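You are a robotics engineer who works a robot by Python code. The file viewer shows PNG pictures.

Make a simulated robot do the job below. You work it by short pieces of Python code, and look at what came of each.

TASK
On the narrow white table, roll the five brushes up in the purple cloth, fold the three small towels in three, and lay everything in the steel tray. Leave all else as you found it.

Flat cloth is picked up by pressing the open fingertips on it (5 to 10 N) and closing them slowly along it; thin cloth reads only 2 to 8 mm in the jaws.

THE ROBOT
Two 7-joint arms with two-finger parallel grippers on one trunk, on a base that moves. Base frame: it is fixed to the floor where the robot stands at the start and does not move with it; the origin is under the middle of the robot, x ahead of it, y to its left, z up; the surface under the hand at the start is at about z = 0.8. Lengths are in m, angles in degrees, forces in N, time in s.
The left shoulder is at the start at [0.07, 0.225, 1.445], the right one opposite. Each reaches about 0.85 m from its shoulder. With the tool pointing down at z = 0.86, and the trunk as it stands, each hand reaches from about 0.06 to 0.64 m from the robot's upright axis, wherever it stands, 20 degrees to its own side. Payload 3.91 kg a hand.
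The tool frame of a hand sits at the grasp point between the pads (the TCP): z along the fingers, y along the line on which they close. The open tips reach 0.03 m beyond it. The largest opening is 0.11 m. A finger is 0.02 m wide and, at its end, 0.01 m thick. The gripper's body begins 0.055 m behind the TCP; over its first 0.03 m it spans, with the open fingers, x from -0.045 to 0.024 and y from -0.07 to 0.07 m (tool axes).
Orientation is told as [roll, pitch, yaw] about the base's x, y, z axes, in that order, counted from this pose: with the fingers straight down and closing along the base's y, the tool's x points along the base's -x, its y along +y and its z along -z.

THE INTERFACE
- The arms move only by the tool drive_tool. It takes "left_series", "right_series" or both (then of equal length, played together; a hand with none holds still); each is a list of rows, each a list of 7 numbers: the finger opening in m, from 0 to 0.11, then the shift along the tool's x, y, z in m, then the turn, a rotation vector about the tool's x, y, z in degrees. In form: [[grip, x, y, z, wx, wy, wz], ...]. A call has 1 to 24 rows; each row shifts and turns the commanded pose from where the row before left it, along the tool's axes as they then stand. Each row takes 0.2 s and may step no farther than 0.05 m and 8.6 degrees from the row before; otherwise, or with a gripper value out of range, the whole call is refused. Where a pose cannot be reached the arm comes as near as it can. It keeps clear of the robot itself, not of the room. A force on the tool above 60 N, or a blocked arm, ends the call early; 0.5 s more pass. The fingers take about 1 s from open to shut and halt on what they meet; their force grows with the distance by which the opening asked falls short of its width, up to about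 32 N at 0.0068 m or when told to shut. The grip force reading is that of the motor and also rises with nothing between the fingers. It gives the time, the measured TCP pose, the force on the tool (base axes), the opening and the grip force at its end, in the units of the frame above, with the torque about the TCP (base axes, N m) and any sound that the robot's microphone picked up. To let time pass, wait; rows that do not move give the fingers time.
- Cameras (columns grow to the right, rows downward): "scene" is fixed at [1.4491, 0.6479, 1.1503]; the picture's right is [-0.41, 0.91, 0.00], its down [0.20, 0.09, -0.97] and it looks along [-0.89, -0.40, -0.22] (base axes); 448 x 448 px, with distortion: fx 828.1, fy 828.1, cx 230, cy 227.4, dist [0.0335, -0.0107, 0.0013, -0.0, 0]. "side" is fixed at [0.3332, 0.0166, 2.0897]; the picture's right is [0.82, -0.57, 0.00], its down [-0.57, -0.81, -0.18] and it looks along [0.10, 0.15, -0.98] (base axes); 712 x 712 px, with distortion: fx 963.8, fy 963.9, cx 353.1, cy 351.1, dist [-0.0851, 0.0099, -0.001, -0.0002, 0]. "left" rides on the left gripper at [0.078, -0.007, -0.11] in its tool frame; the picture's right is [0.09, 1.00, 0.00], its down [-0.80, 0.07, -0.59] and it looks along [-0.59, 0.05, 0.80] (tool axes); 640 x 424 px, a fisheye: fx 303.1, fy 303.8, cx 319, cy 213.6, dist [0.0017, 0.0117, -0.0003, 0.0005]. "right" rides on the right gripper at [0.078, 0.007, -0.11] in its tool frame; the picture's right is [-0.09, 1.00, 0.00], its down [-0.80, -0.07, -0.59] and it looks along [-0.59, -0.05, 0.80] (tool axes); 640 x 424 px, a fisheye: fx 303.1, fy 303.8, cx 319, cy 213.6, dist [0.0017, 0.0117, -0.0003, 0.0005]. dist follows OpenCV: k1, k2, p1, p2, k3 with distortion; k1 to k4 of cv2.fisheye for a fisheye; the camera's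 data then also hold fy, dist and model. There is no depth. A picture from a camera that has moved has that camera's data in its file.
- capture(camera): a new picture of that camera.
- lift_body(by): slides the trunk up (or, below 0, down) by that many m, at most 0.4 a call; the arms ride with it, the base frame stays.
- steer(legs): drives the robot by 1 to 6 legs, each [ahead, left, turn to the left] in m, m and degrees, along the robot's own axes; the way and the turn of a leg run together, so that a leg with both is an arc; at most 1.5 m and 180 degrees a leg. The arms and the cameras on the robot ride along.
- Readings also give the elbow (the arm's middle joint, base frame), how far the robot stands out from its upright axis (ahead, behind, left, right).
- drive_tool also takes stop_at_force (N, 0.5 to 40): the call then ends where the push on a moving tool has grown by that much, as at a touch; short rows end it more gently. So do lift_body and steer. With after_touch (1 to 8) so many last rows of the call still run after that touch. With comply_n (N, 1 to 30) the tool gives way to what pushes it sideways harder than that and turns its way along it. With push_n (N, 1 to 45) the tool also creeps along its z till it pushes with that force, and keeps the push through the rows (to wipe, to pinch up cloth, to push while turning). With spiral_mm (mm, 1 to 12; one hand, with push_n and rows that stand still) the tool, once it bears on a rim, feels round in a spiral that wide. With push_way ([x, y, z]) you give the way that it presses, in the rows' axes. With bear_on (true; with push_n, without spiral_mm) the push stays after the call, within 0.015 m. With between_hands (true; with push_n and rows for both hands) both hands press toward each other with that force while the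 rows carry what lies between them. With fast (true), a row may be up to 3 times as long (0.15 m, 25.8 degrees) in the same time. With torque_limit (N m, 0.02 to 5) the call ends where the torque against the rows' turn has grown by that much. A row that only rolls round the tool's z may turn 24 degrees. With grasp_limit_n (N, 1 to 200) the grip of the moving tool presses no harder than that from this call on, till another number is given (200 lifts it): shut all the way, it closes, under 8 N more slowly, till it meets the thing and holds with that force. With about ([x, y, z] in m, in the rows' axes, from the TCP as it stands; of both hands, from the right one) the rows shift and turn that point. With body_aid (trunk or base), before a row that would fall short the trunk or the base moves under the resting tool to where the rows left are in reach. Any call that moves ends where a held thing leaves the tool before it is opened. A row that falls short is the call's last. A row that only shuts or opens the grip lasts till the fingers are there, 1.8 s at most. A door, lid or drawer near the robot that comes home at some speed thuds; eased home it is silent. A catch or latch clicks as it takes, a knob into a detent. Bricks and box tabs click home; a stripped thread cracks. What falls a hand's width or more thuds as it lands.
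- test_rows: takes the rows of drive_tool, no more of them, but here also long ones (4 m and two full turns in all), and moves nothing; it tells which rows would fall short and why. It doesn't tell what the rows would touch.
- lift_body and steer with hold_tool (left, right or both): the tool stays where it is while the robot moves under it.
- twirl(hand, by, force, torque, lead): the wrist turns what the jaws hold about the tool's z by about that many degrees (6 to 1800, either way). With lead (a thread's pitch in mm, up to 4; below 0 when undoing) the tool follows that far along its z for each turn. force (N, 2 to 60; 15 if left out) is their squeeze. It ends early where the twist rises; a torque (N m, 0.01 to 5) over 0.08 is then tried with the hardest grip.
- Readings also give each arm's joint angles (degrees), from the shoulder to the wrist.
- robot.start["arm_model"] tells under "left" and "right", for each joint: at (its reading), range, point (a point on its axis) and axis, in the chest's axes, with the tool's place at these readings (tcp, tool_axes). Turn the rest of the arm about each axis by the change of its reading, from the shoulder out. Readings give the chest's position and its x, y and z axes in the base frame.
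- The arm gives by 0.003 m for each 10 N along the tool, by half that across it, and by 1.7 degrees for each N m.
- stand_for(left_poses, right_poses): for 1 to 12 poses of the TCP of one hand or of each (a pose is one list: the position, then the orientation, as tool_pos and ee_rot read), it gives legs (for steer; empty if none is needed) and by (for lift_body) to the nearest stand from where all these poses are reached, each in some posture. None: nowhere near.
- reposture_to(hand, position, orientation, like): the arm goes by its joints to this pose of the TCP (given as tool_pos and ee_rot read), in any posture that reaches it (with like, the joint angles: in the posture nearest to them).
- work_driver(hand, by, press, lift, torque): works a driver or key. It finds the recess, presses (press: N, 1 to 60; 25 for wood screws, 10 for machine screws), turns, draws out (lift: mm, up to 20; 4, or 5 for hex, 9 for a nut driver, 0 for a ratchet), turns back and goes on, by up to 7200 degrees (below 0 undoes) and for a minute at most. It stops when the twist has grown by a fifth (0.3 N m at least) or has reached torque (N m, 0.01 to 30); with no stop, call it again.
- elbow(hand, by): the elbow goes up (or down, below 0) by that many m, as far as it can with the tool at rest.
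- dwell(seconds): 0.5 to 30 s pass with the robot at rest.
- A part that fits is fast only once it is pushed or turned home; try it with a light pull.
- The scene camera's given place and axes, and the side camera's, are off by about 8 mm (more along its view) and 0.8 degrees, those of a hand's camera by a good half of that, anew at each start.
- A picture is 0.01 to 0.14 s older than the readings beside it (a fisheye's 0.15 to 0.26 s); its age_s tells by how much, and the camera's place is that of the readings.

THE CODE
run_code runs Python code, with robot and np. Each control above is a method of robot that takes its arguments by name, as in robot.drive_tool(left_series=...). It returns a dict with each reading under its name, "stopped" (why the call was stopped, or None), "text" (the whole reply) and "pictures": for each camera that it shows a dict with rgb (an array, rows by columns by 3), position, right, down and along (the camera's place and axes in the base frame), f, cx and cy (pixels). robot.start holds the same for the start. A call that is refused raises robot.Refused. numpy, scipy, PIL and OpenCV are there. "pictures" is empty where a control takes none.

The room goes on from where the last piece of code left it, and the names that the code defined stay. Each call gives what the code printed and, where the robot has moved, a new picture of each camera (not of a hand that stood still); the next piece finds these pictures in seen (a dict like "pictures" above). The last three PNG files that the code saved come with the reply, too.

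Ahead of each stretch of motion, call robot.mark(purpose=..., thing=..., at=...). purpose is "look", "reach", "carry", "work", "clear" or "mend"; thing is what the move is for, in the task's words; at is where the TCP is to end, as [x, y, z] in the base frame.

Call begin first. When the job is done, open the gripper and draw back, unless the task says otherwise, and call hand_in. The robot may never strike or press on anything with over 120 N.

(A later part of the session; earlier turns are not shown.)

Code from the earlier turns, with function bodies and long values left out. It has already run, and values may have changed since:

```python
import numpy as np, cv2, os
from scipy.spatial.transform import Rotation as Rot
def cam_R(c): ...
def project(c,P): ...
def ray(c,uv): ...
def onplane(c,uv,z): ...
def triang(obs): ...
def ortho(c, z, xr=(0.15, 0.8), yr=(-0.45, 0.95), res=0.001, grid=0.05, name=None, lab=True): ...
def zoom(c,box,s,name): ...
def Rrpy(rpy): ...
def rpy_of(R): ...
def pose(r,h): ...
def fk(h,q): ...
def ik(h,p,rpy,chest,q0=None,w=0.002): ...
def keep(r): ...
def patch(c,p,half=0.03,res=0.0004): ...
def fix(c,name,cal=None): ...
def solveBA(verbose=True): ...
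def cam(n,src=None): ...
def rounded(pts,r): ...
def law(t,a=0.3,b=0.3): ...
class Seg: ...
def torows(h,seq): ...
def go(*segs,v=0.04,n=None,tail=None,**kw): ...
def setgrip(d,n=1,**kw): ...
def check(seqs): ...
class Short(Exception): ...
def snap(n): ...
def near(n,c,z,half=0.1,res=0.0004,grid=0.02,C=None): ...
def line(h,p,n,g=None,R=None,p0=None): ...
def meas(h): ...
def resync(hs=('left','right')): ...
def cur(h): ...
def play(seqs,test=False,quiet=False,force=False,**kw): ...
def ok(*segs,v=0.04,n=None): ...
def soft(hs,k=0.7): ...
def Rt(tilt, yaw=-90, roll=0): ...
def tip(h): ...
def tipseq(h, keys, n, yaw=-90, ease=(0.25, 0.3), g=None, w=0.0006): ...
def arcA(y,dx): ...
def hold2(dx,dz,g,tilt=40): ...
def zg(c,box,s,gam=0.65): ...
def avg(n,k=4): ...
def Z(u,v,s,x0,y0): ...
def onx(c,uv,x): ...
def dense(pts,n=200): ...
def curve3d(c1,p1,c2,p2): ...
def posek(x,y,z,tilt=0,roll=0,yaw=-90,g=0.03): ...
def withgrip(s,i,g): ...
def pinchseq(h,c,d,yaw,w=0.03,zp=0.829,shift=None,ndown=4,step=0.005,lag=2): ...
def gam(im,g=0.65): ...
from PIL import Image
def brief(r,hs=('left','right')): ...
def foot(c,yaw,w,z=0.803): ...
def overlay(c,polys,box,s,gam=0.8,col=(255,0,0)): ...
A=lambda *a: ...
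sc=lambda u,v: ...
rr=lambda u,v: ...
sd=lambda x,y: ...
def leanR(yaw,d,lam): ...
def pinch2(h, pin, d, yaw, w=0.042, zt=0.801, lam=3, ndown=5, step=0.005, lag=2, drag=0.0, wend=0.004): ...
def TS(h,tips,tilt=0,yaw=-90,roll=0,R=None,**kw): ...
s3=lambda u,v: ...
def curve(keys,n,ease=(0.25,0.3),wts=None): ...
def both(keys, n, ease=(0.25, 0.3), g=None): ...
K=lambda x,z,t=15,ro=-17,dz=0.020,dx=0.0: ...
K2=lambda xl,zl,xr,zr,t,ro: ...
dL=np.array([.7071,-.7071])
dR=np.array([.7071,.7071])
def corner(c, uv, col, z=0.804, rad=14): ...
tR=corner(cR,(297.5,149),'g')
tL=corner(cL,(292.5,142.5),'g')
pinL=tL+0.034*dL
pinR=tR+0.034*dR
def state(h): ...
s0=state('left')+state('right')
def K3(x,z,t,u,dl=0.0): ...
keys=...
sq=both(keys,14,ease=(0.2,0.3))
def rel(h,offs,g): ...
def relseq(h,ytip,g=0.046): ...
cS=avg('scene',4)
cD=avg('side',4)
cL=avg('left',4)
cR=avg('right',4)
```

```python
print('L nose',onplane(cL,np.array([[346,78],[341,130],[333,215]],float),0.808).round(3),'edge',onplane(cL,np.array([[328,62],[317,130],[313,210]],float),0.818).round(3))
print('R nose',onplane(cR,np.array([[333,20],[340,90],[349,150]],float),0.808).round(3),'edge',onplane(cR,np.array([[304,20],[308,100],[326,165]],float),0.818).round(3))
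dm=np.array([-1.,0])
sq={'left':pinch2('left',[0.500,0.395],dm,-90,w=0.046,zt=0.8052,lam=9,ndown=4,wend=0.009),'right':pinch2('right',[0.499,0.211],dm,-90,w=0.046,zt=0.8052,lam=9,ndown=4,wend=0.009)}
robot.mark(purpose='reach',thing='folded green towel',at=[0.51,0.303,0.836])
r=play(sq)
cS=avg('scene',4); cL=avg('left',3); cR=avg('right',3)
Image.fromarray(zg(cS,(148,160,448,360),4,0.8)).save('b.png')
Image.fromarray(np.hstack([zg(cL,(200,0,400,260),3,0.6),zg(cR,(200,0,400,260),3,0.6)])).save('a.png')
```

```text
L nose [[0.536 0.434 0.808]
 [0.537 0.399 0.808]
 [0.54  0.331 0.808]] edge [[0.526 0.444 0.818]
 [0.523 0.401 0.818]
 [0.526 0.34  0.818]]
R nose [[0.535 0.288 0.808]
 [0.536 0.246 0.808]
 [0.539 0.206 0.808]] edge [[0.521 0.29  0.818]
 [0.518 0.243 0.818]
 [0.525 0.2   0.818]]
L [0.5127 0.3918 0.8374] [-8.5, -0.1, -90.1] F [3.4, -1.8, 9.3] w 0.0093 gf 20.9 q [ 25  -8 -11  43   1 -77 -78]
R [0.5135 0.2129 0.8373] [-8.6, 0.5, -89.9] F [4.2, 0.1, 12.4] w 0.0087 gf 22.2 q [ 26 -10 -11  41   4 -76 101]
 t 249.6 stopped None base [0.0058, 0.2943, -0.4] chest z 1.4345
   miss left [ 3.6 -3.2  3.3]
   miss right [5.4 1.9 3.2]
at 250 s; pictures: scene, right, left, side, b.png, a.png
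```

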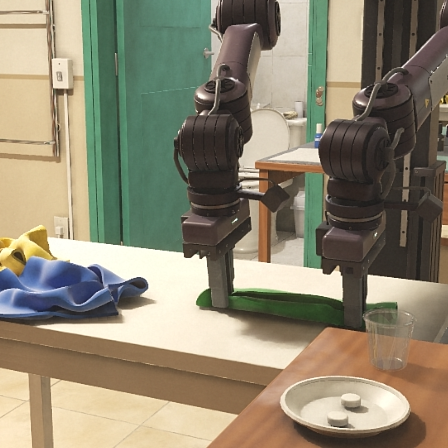

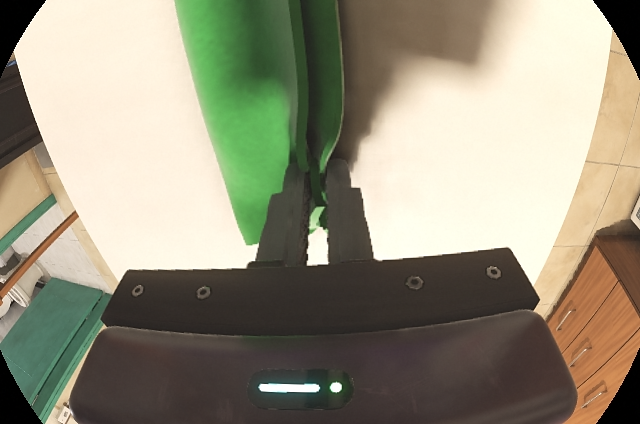

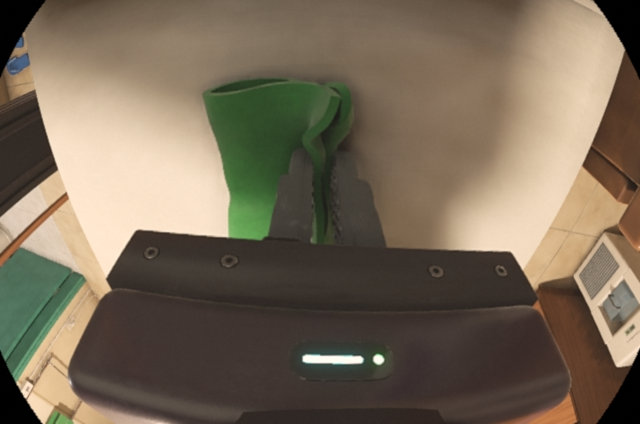

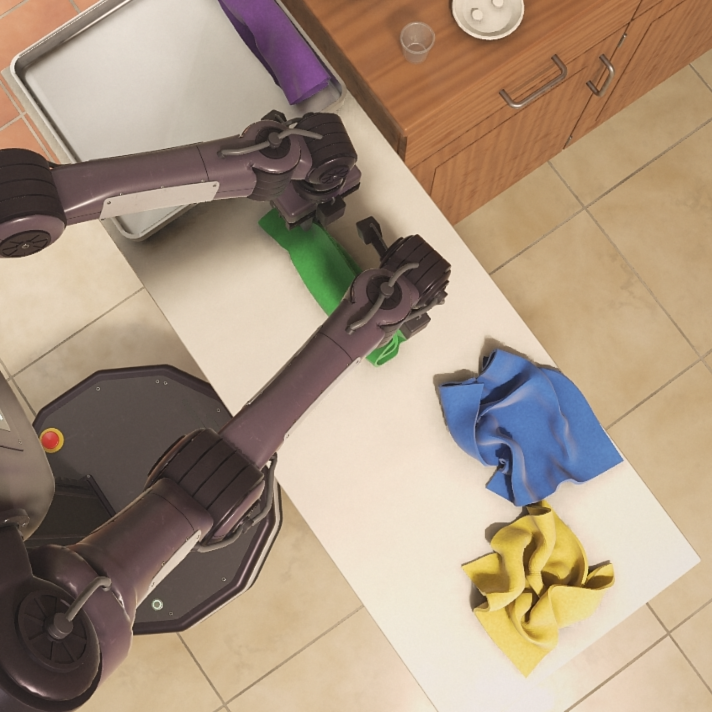

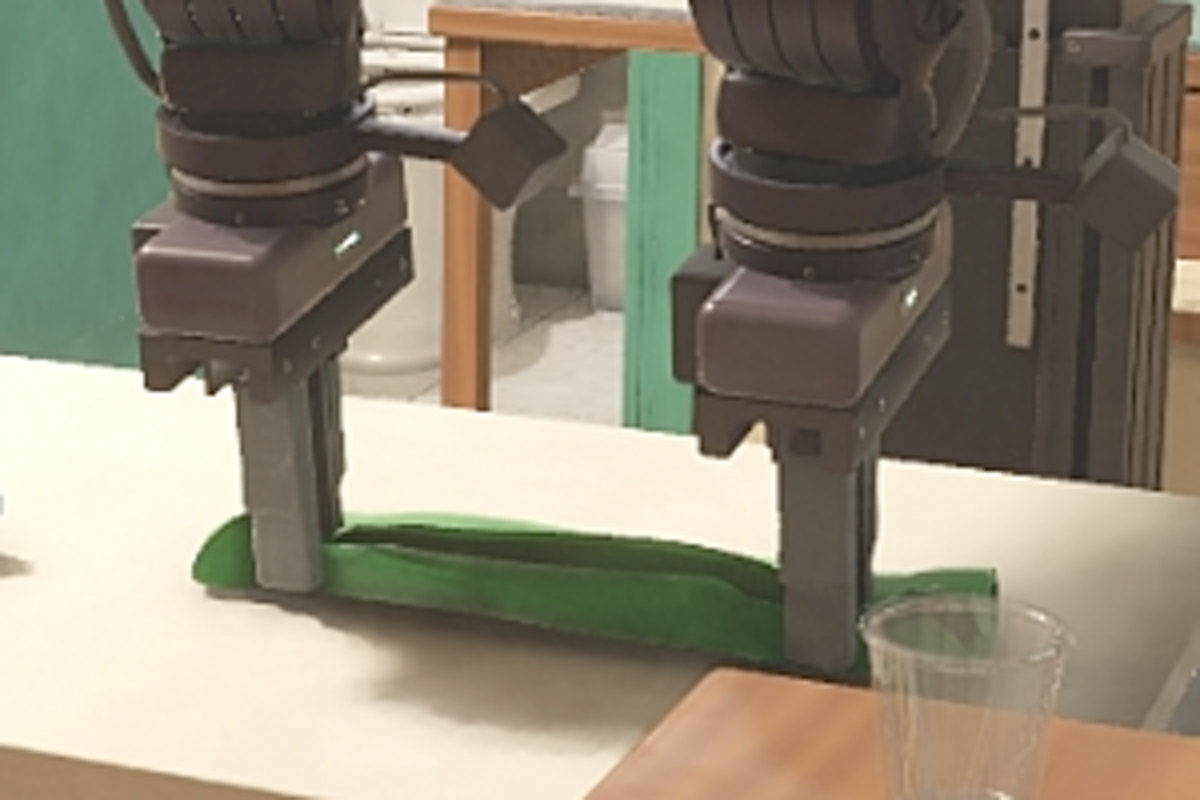

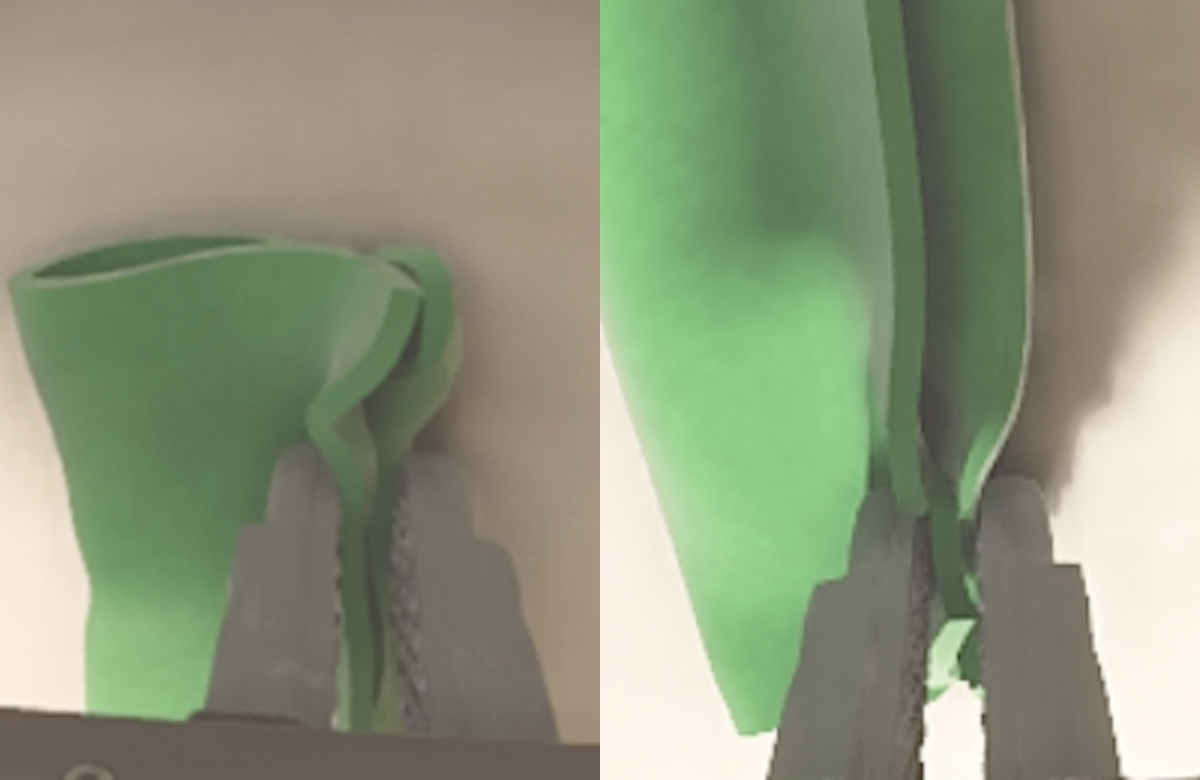

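```python
soft(['left','right'])
robot.mark(purpose='carry',thing='folded green towel',at=[0.50,0.672,0.925])
s0=state('left')+state('right'); print(np.round(s0,4))
K4=lambda x,z,t,yl=0.394,yr=0.211:[x,yl,z,t,0,-90,x,yr,z,t,0,-90]
r=play(both([s0,K4(0.503,0.835,-3,0.393,0.212),K4(0.497,0.897,8)],7))
cS=avg('scene',4); cL=avg('left',3); cR=avg('right',3)
Image.fromarray(zg(cS,(148,160,448,360),4,0.8)).save('b.png')
Image.fromarray(np.hstack([zg(cL,(200,0,400,260),3,0.6),zg(cR,(200,0,400,260),3,0.6)])).save('a.png')
```

```text
[ 5.07000e-01  3.92700e-01  8.06800e-01 -8.79000e+00 -3.56000e-02
 -9.00424e+01  5.07300e-01  2.12400e-01  8.06700e-01 -8.83230e+00
  2.03600e-01 -8.99579e+01]
L [0.4911 0.3935 0.9229] [7.6, -0.3, -90.1] F [0.3, -3.0, -3.5] w 0.007 gf 26.5 q [  5  -1 -21  84  10 -82 -79]
R [0.4893 0.2111 0.9226] [7.6, 0.1, -90.2] F [0.6, 1.8, -0.6] w 0.0078 gf 22.2 q [  6  -1 -23  83  11 -82 102]
 t 251.5 stopped None base [0.0058, 0.2943, -0.4] chest z 1.4352
   miss left [-1.7 -0.5 -3.8]
   miss right [-3.5  0.1 -4.1]
at 252 s; pictures: scene, right, left, side, b.png, a.png
```

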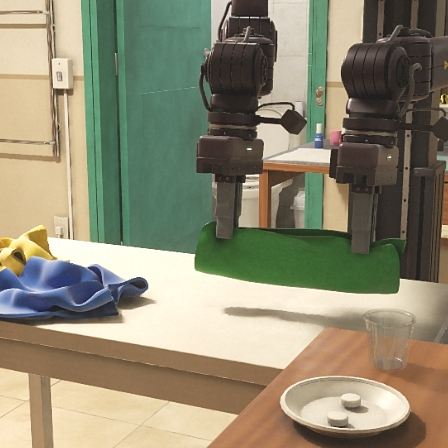

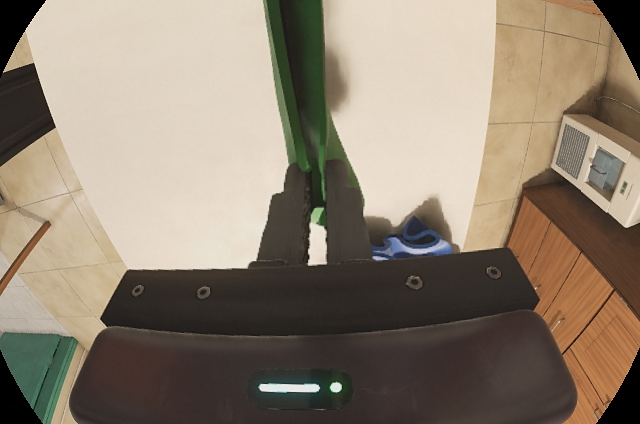

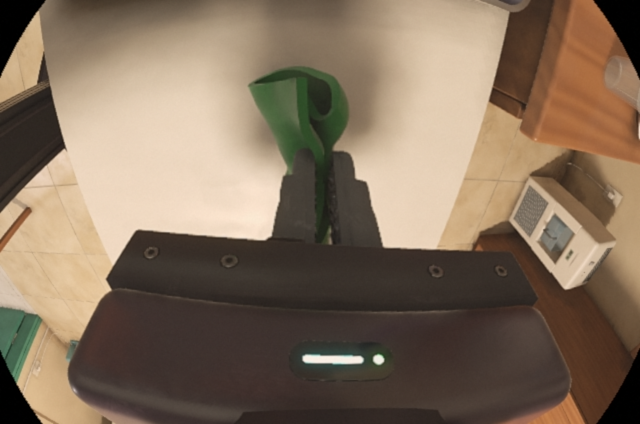

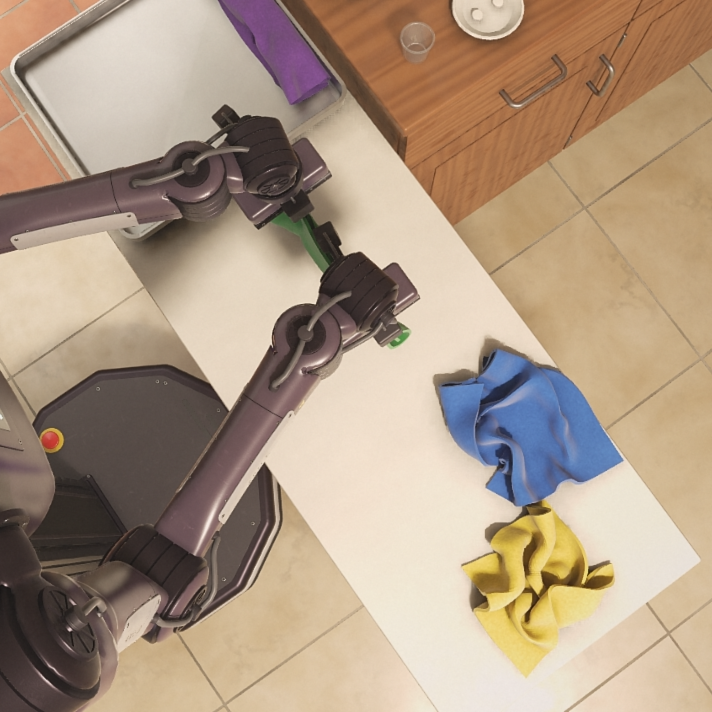

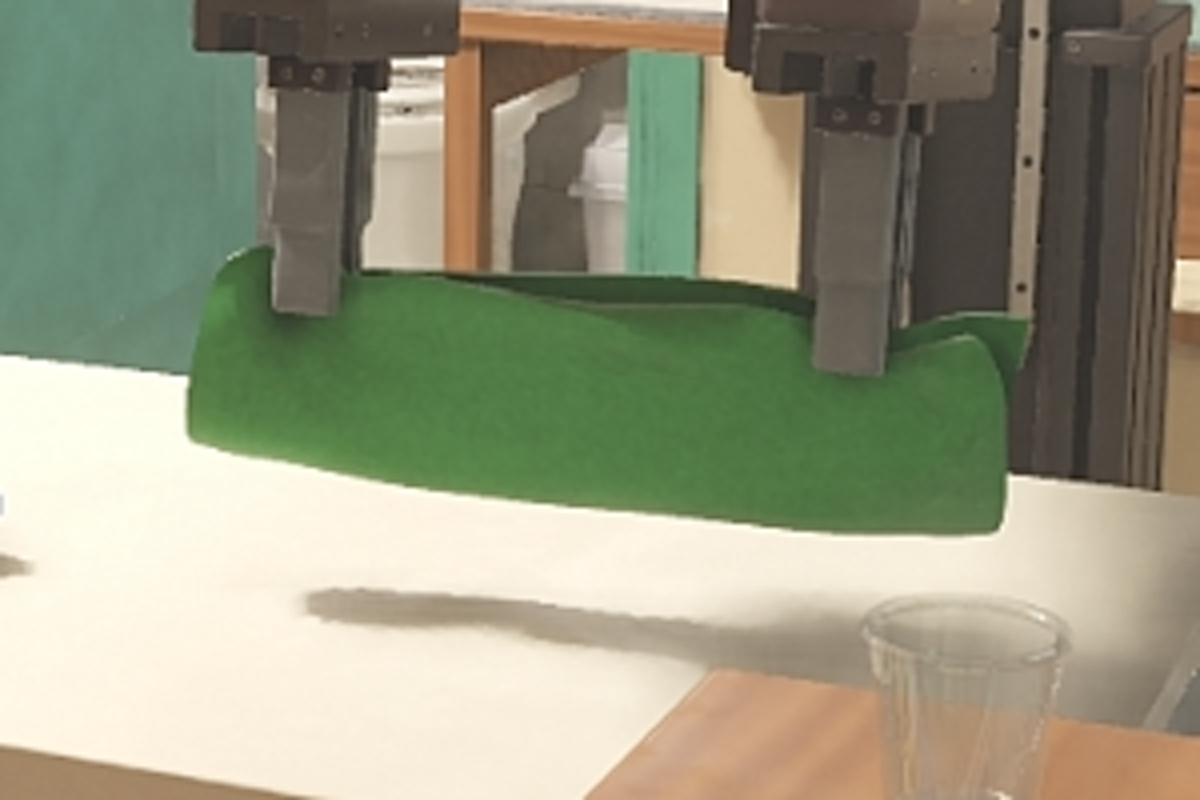

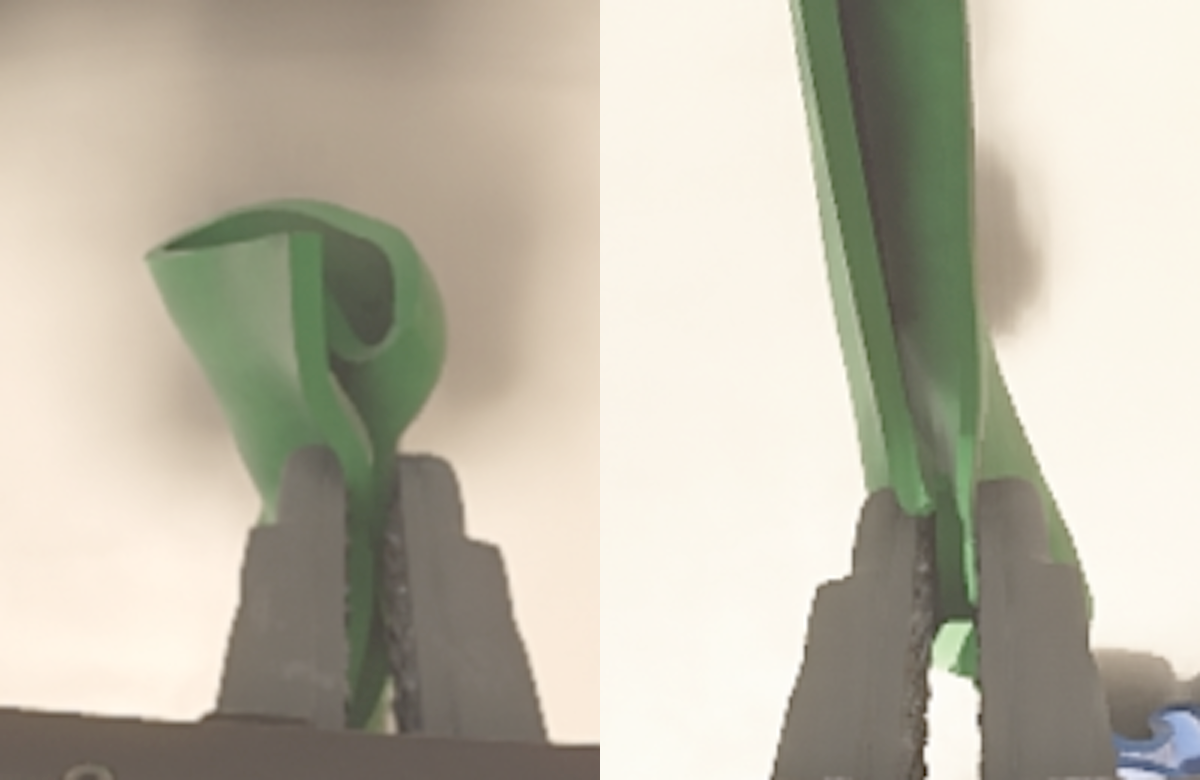

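```python
s4=lambda u,v: A(148+(u+.5)/4-.5,160+(v+.5)/4-.5)
for uv in [(190,440),(420,490),(600,510),(800,530),(990,535)]: print(onx(cS,s4(*uv),0.488).round(3))
cD=avg('side',4)
ortho(cD,0.805,xr=(0.26,0.70),yr=(0.46,0.88),res=0.0005,grid=0.05,name='c.png');
```

```text
[[0.488 0.159 0.842]]
[[0.488 0.244 0.835]]
[[0.488 0.306 0.837]]
[[0.488 0.372 0.84 ]]
[[0.488 0.432 0.847]]
at 252 s; pictures: c.png
```

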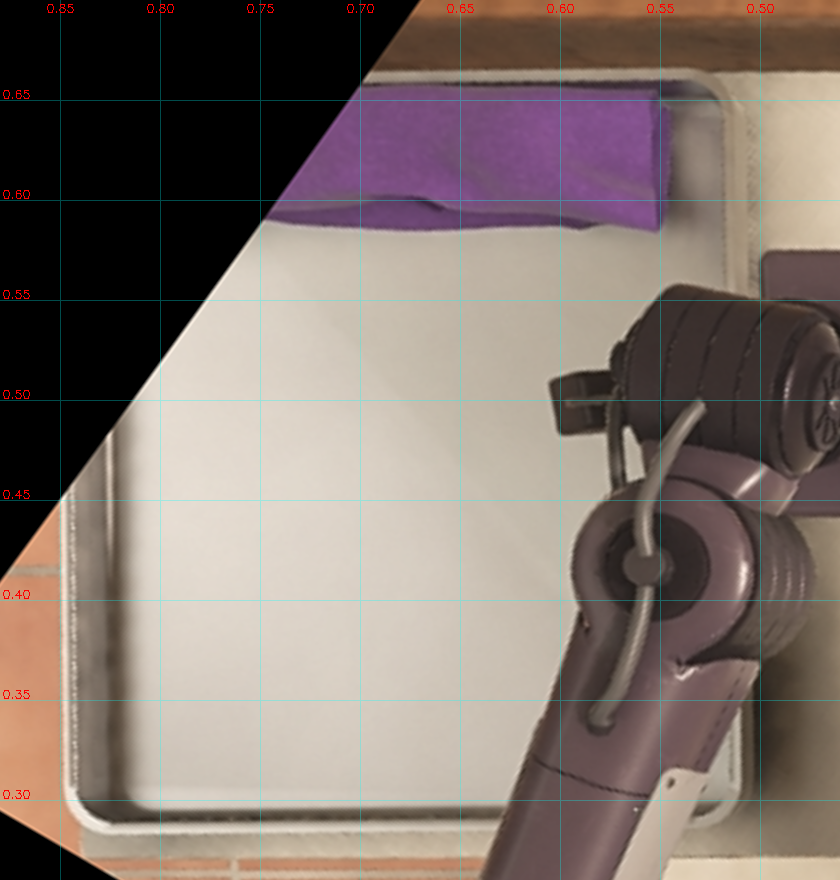

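```python
robot.mark(purpose='carry',thing='folded green towel',at=[0.49,0.668,0.923])
r=keep(robot.steer(legs=[[0.0,0.368,0.0]])); resync(); brief(r)
cL=avg('left',3); cR=avg('right',3); cD=avg('side',3)
Image.fromarray(zg(cL,(0,0,640,300),2,0.7)).save('a.png')
Image.fromarray(zg(cR,(0,0,640,300),2,0.7)).save('b.png')
```

```text
L [0.4914 0.7724 0.9231] [7.6, -0.2, -90.2] F [-1.1, -3.1, -2.4] w 0.007 gf 25.9 q [  5  -1 -21  84  10 -82 -79]
R [0.4895 0.5899 0.9223] [7.6, 0.1, -90.2] F [0.5, 3.1, 1.9] w 0.0078 gf 21.7 q [  6  -1 -23  83  11 -82 102]
 t 254.6 stopped None base [0.0063, 0.678, -0.1] chest z 1.4352
at 255 s; pictures: scene, right, left, side, a.png, b.png
```

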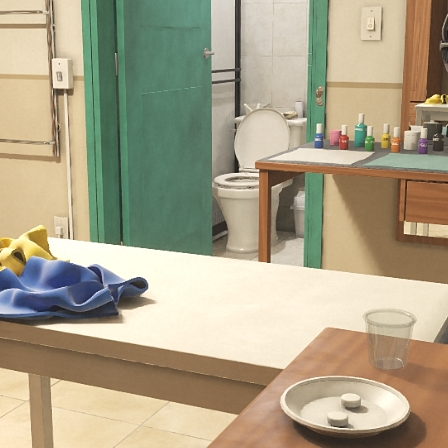

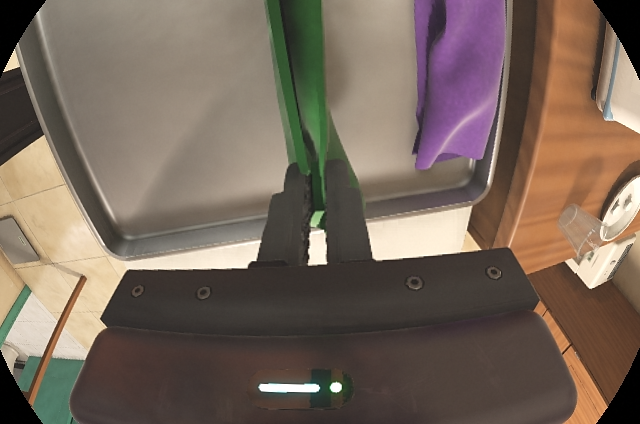

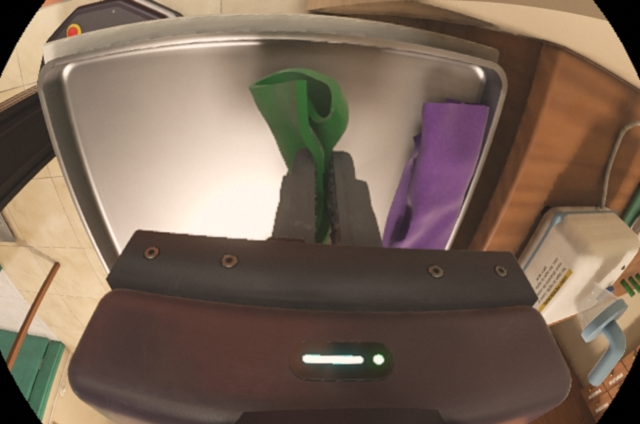

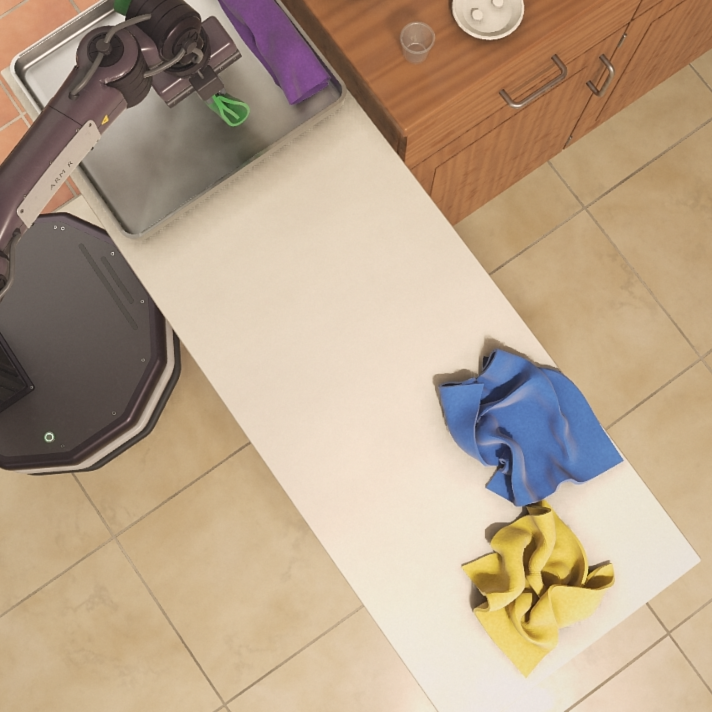

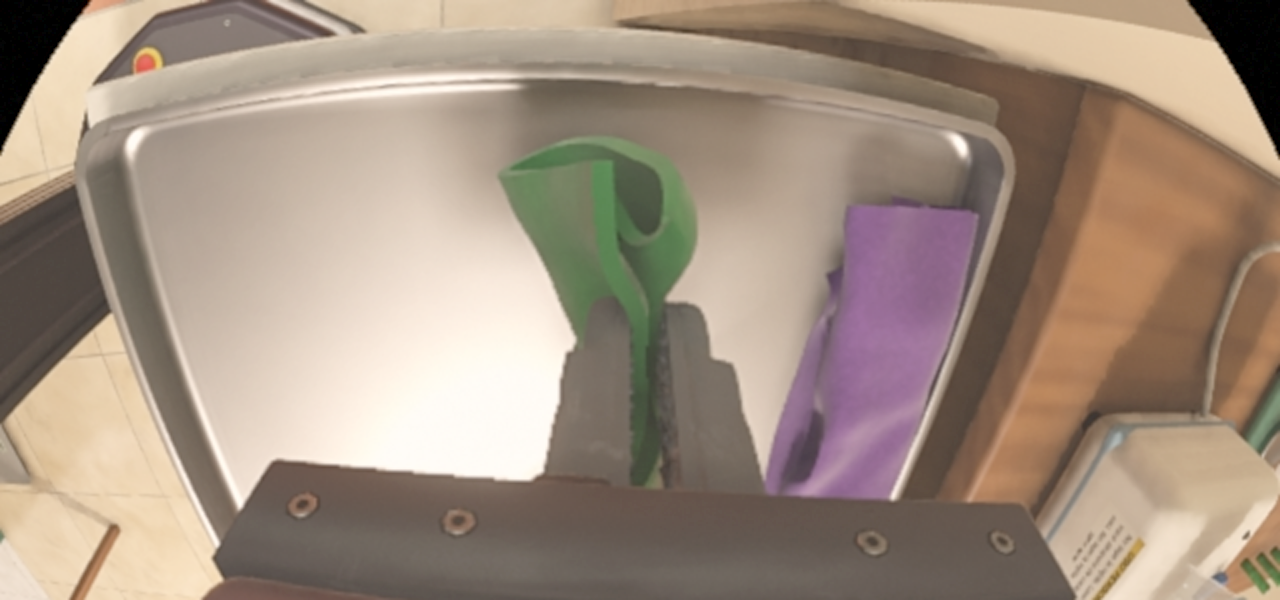

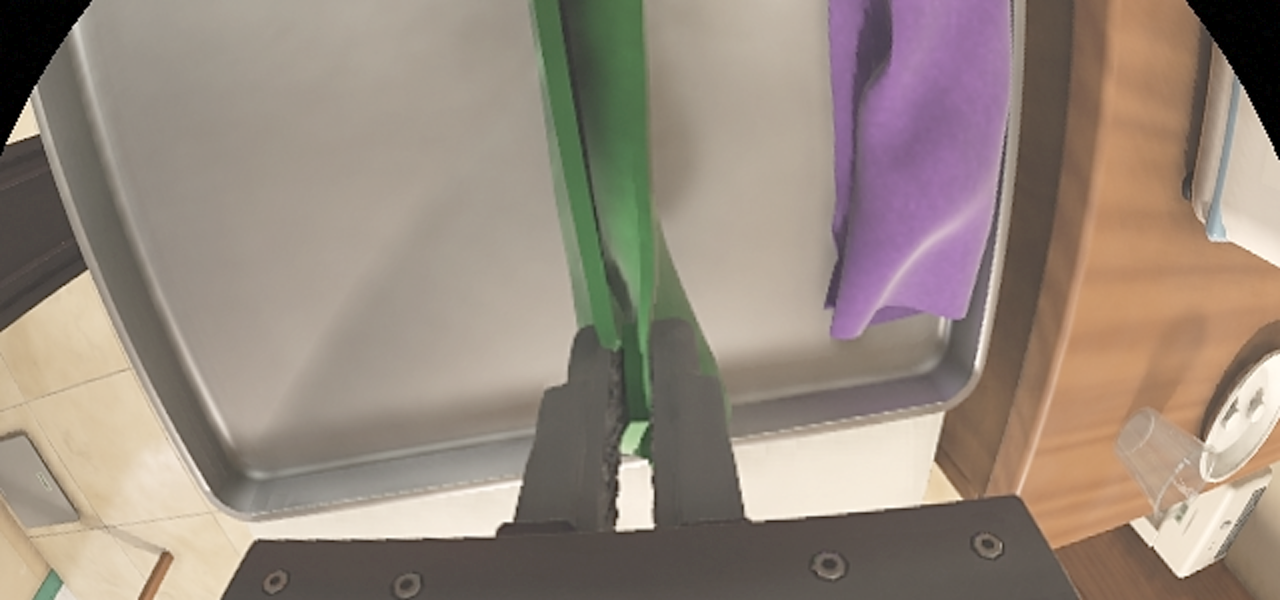

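```python
print('wall foot',onplane(cL,A(309,11),0.0),onplane(cL,A(330,1),0.0),'wall at cabinet top',onplane(cL,np.array([[545,41],[600,68],[635,90]],float),0.86).round(3))
print('roll near edge',onplane(cL,np.array([[413,137],[396,190],[384,240]],float),0.805).round(3),onplane(cR,np.array([[414,10],[416,90],[413,153]],float),0.805).round(3))
print('floor edges',onplane(cL,np.array([[200,46],[300,42],[400,51]],float),0.803).round(3),onplane(cR,np.array([[200,228],[400,196],[450,188]],float),0.803).round(3),onplane(cR,np.array([[50,50],[80,150]],float),0.803).round(3))
print('towel ends',onplane(cL,A(250,87),0.845),onplane(cL,A(305,80),0.905),onplane(cD,A(236,126),0.90))
```

```text
wall foot [[0.58006087 0.86452572 0.        ]] [[0.64413051 0.90442918 0.        ]] wall at cabinet top [[0.655 0.869 0.86 ]
 [0.738 0.87  0.86 ]
 [0.822 0.87  0.86 ]]
roll near edge [[0.591 0.757 0.805]
 [0.588 0.7   0.805]
 [0.59  0.635 0.805]] [[0.584 0.673 0.805]
 [0.585 0.609 0.805]
 [0.585 0.552 0.805]]
floor edges [[0.414 0.825 0.803]
 [0.487 0.828 0.803]
 [0.565 0.829 0.803]] [[0.382 0.506 0.803]
 [0.575 0.507 0.803]
 [0.63  0.508 0.803]] [[0.296 0.703 0.803]
 [0.292 0.61  0.803]]
towel ends [[0.45449064 0.80245473 0.845     ]] [[0.48141585 0.82037201 0.905     ]] [[0.49107698 0.52744998 0.9       ]]
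at 255 s; pictures: none, as the robot has not moved
```

```python
s0=state('left')+state('right'); print(np.round(s0,4))
K5=lambda x,z,t,yl=0.762,yr=0.5795,yawl=-84:[x,yl,z,t,0,yawl,x,yr,z,t,0,-90]
keys=[s0,K5(0.494,0.872,7,yawl=-87),K5(0.512,0.851,5),K5(0.533,0.832,3),K5(0.546,0.815,2)]
sq=both(keys,9); print(check(sq))
robot.mark(purpose='carry',thing='folded green towel',at=[0.545,0.67,0.845])
r=play(sq)
cL=avg('left',3); cR=avg('right',3); cD=avg('side',3)
Image.fromarray(np.hstack([zg(cL,(200,0,440,260),3,0.6),zg(cR,(200,0,440,260),3,0.6)])).save('a.png')
```

```text
[ 4.95400e-01  7.72300e-01  8.93400e-01  7.59930e+00 -2.26700e-01
 -9.02018e+01  4.93500e-01  5.89900e-01  8.92600e-01  7.60030e+00
  7.33000e-02 -9.02018e+01]
every row is in reach
L [0.5451 0.7631 0.8465] [2.0, -0.5, -84.1] F [-0.8, -3.7, 2.2] w 0.0072 gf 27.2 q [ 24  -8 -14  47   7 -69 -74]
R [0.5449 0.582  0.8469] [2.2, 0.0, -90.1] F [-0.8, 0.7, 5.0] w 0.0078 gf 22.4 q [ 23  -8 -14  48   7 -69  99]
 t 256.9 stopped None base [0.0063, 0.6783, -0.1] chest z 1.4353
   miss left [0.1 1.1 1.5]
   miss right [-0.1  2.5  1.9]
at 257 s; pictures: scene, right, left, side, a.png
```

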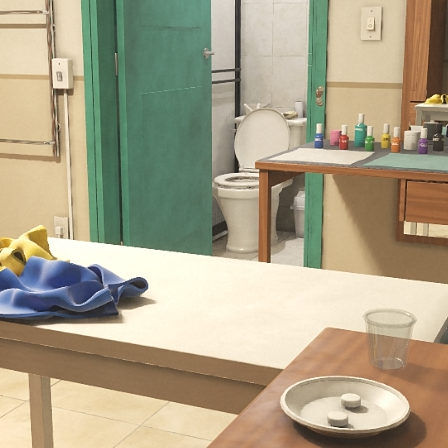

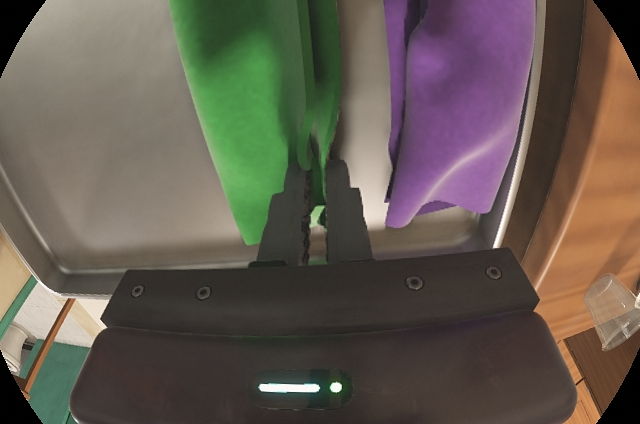

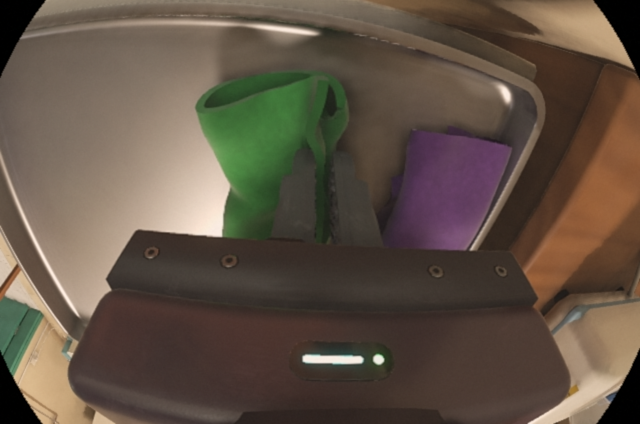

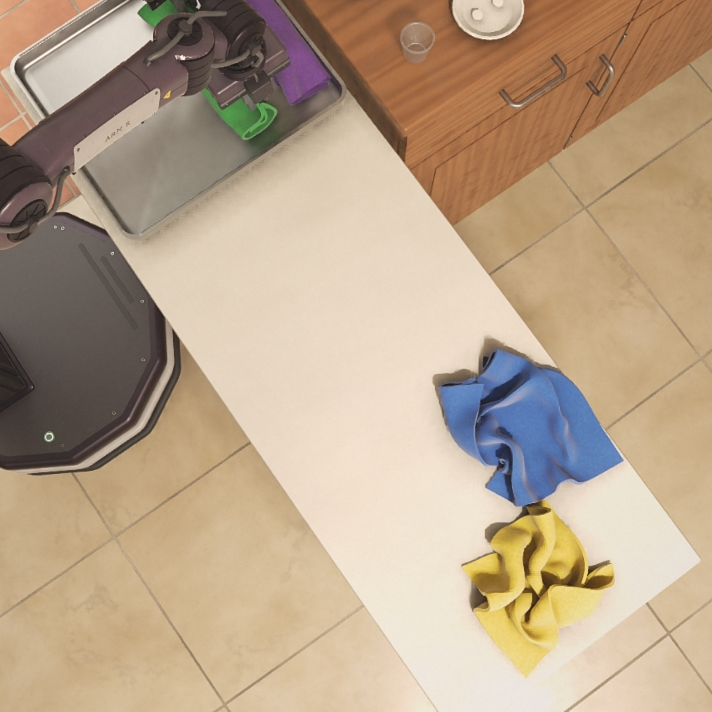

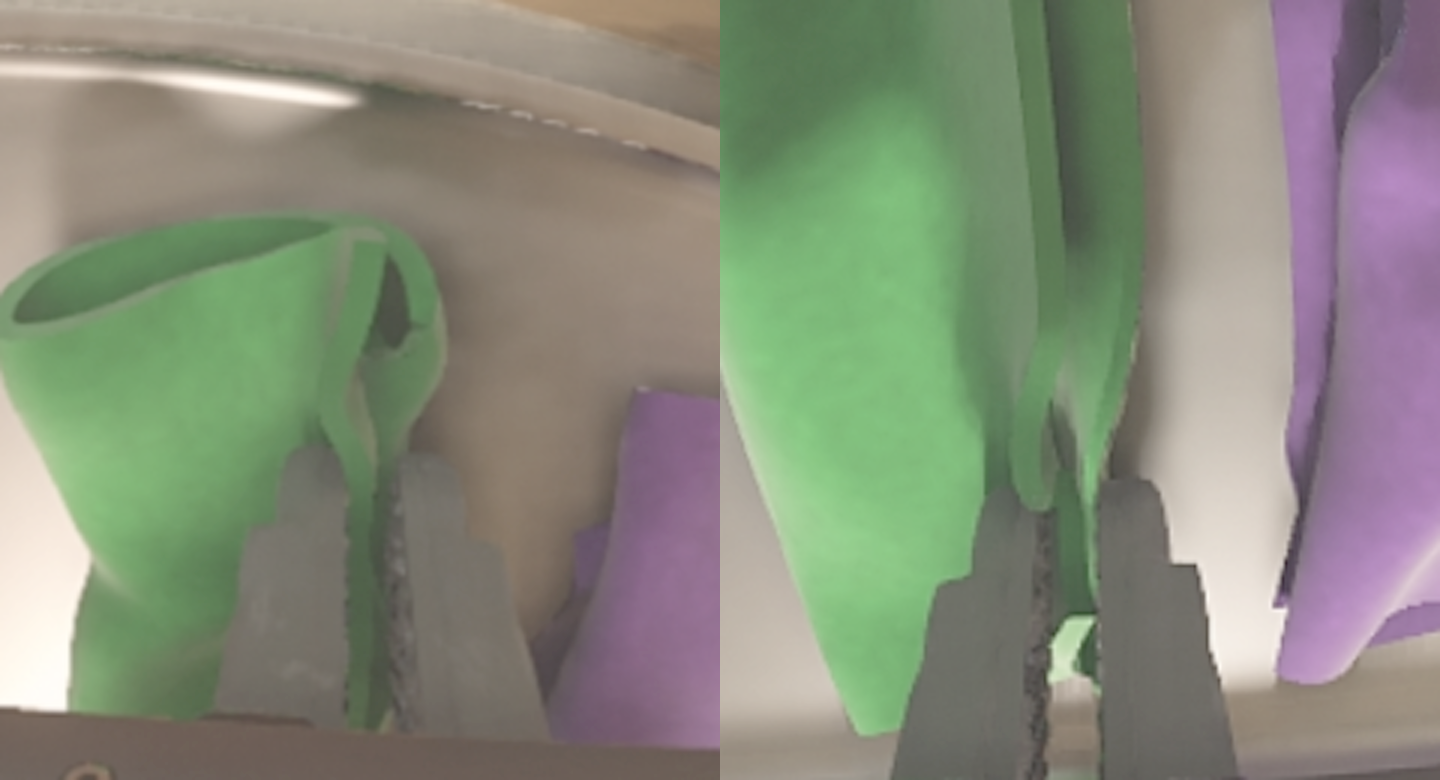

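```python
robot.mark(purpose='clear',thing='folded green towel',at=[0.52,0.67,0.93])
def relseq2(h,g=0.040,end=(-0.03,0.09)):
    s=state(h); out=[]
    for dx,dz in [(0.0005,0.0005),(0.001,0.001),(0.003,0.002),(0.007,0.004),(0.011,0.011),(0.013,0.024),(0.011,0.042),(0.2*end[0]+0.005,0.7*end[1]),(0.7*end[0],0.92*end[1]),end]:
        out.append(posek(s[0]+dx,s[1],s[2]+dz,tilt=s[3],roll=s[4],yaw=s[5],g=g))
    return out
r=play({'left':relseq2('left'),'right':relseq2('right')})
cL=avg('left',3); cR=avg('right',3); cD=avg('side',3)
Image.fromarray(np.hstack([zg(cL,(220,0,460,260),3,0.6),zg(cR,(220,0,460,260),3,0.6)])).save('a.png')
```

```text
L [0.5157 0.7625 0.9351] [2.1, -0.4, -84.2] F [-1.1, -0.7, -1.8] w 0.0401 gf 0.1 q [ 13  -4 -19  76   8 -88 -73]
R [0.5157 0.5807 0.9356] [2.1, 0.0, -90.1] F [-0.1, -1.9, 1.5] w 0.0398 gf 0.1 q [ 12  -4 -18  77  11 -88  98]
 t 260.6 stopped None base [0.0064, 0.6783, -0.1] chest z 1.4352
   miss left [0.7 0.5 0.1]
   miss right [0.7 1.2 0.6]
at 261 s; pictures: scene, right, left, side, a.png
```

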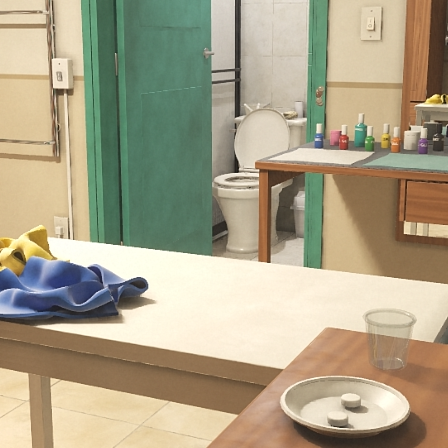

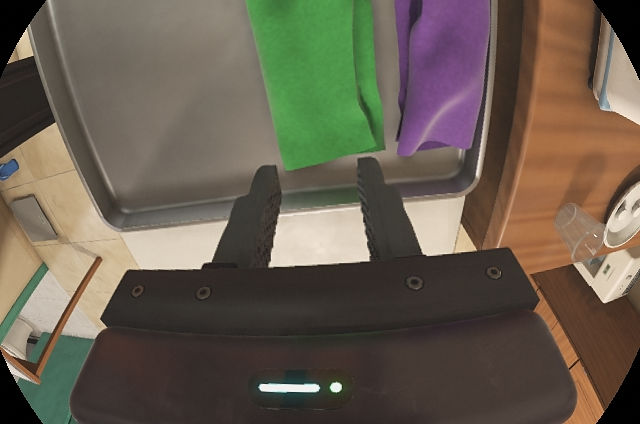

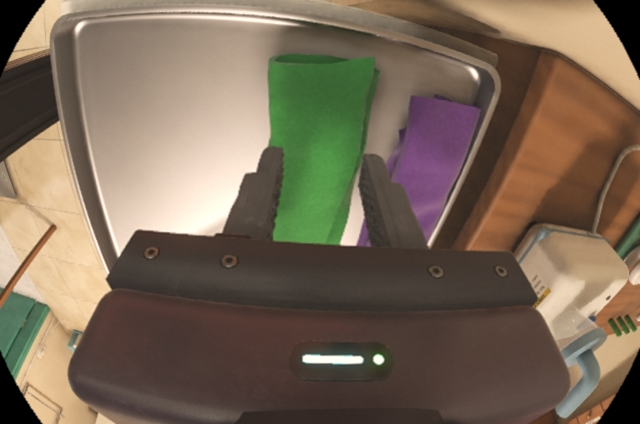

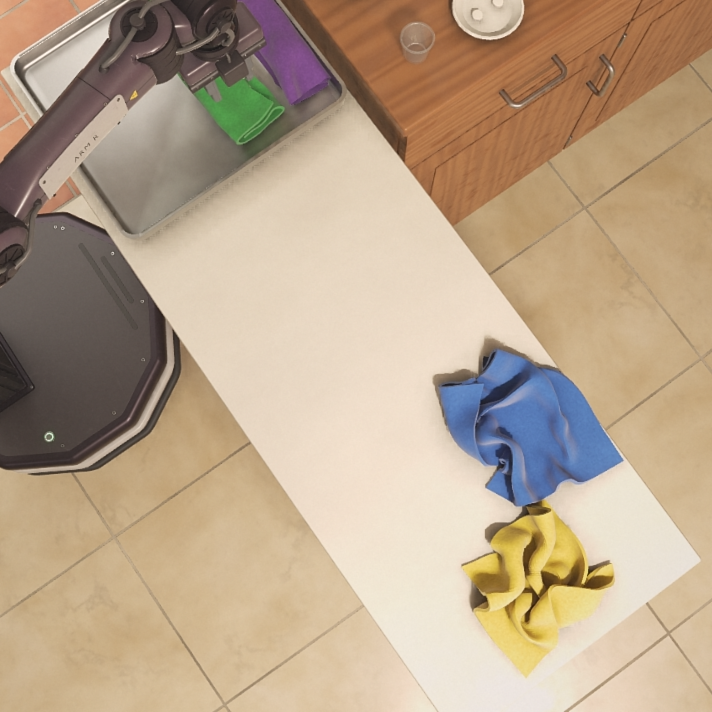

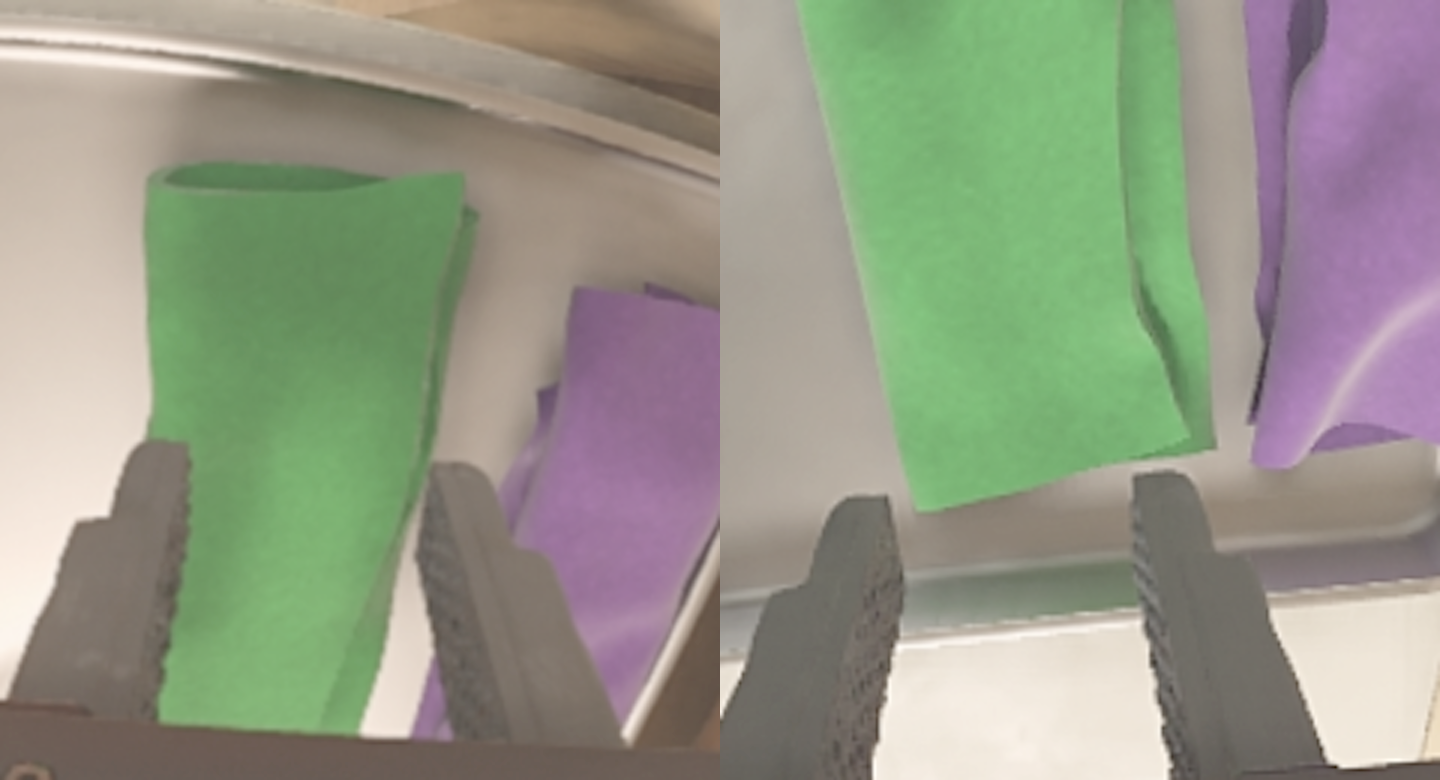

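```python
print('green near side',onplane(cL,np.array([[268,65],[270,130],[273,235]],float),0.815).round(3),onplane(cR,np.array([[246,2],[266,90],[285,168]],float),0.815).round(3))
print('green far side',onplane(cL,np.array([[379,71],[364,150],[341,240]],float),0.812).round(3),onplane(cR,np.array([[371,2],[377,80],[385,149]],float),0.812).round(3))
cD=avg('side',8); cS=avg('scene',8); SD=cD
ortho(cD,0.805,xr=(0.36,0.70),yr=(-0.30,0.14),res=0.0004,grid=0.05,name='c.png')
Image.fromarray(zg(cS,(0,200,170,340),7,0.8)).save('b.png')
Image.fromarray(zg(cD,(190,0,350,160),6,0.7)).save('a.png')
```

```text
green near side [[0.474 0.795 0.815]
 [0.482 0.742 0.815]
 [0.497 0.63  0.815]] [[0.477 0.679 0.815]
 [0.482 0.61  0.815]
 [0.487 0.542 0.815]]
green far side [[0.558 0.805 0.812]
 [0.564 0.736 0.812]
 [0.568 0.631 0.812]] [[0.565 0.67  0.812]
 [0.567 0.609 0.812]
 [0.573 0.549 0.812]]
at 261 s; pictures: c.png, b.png, a.png
```

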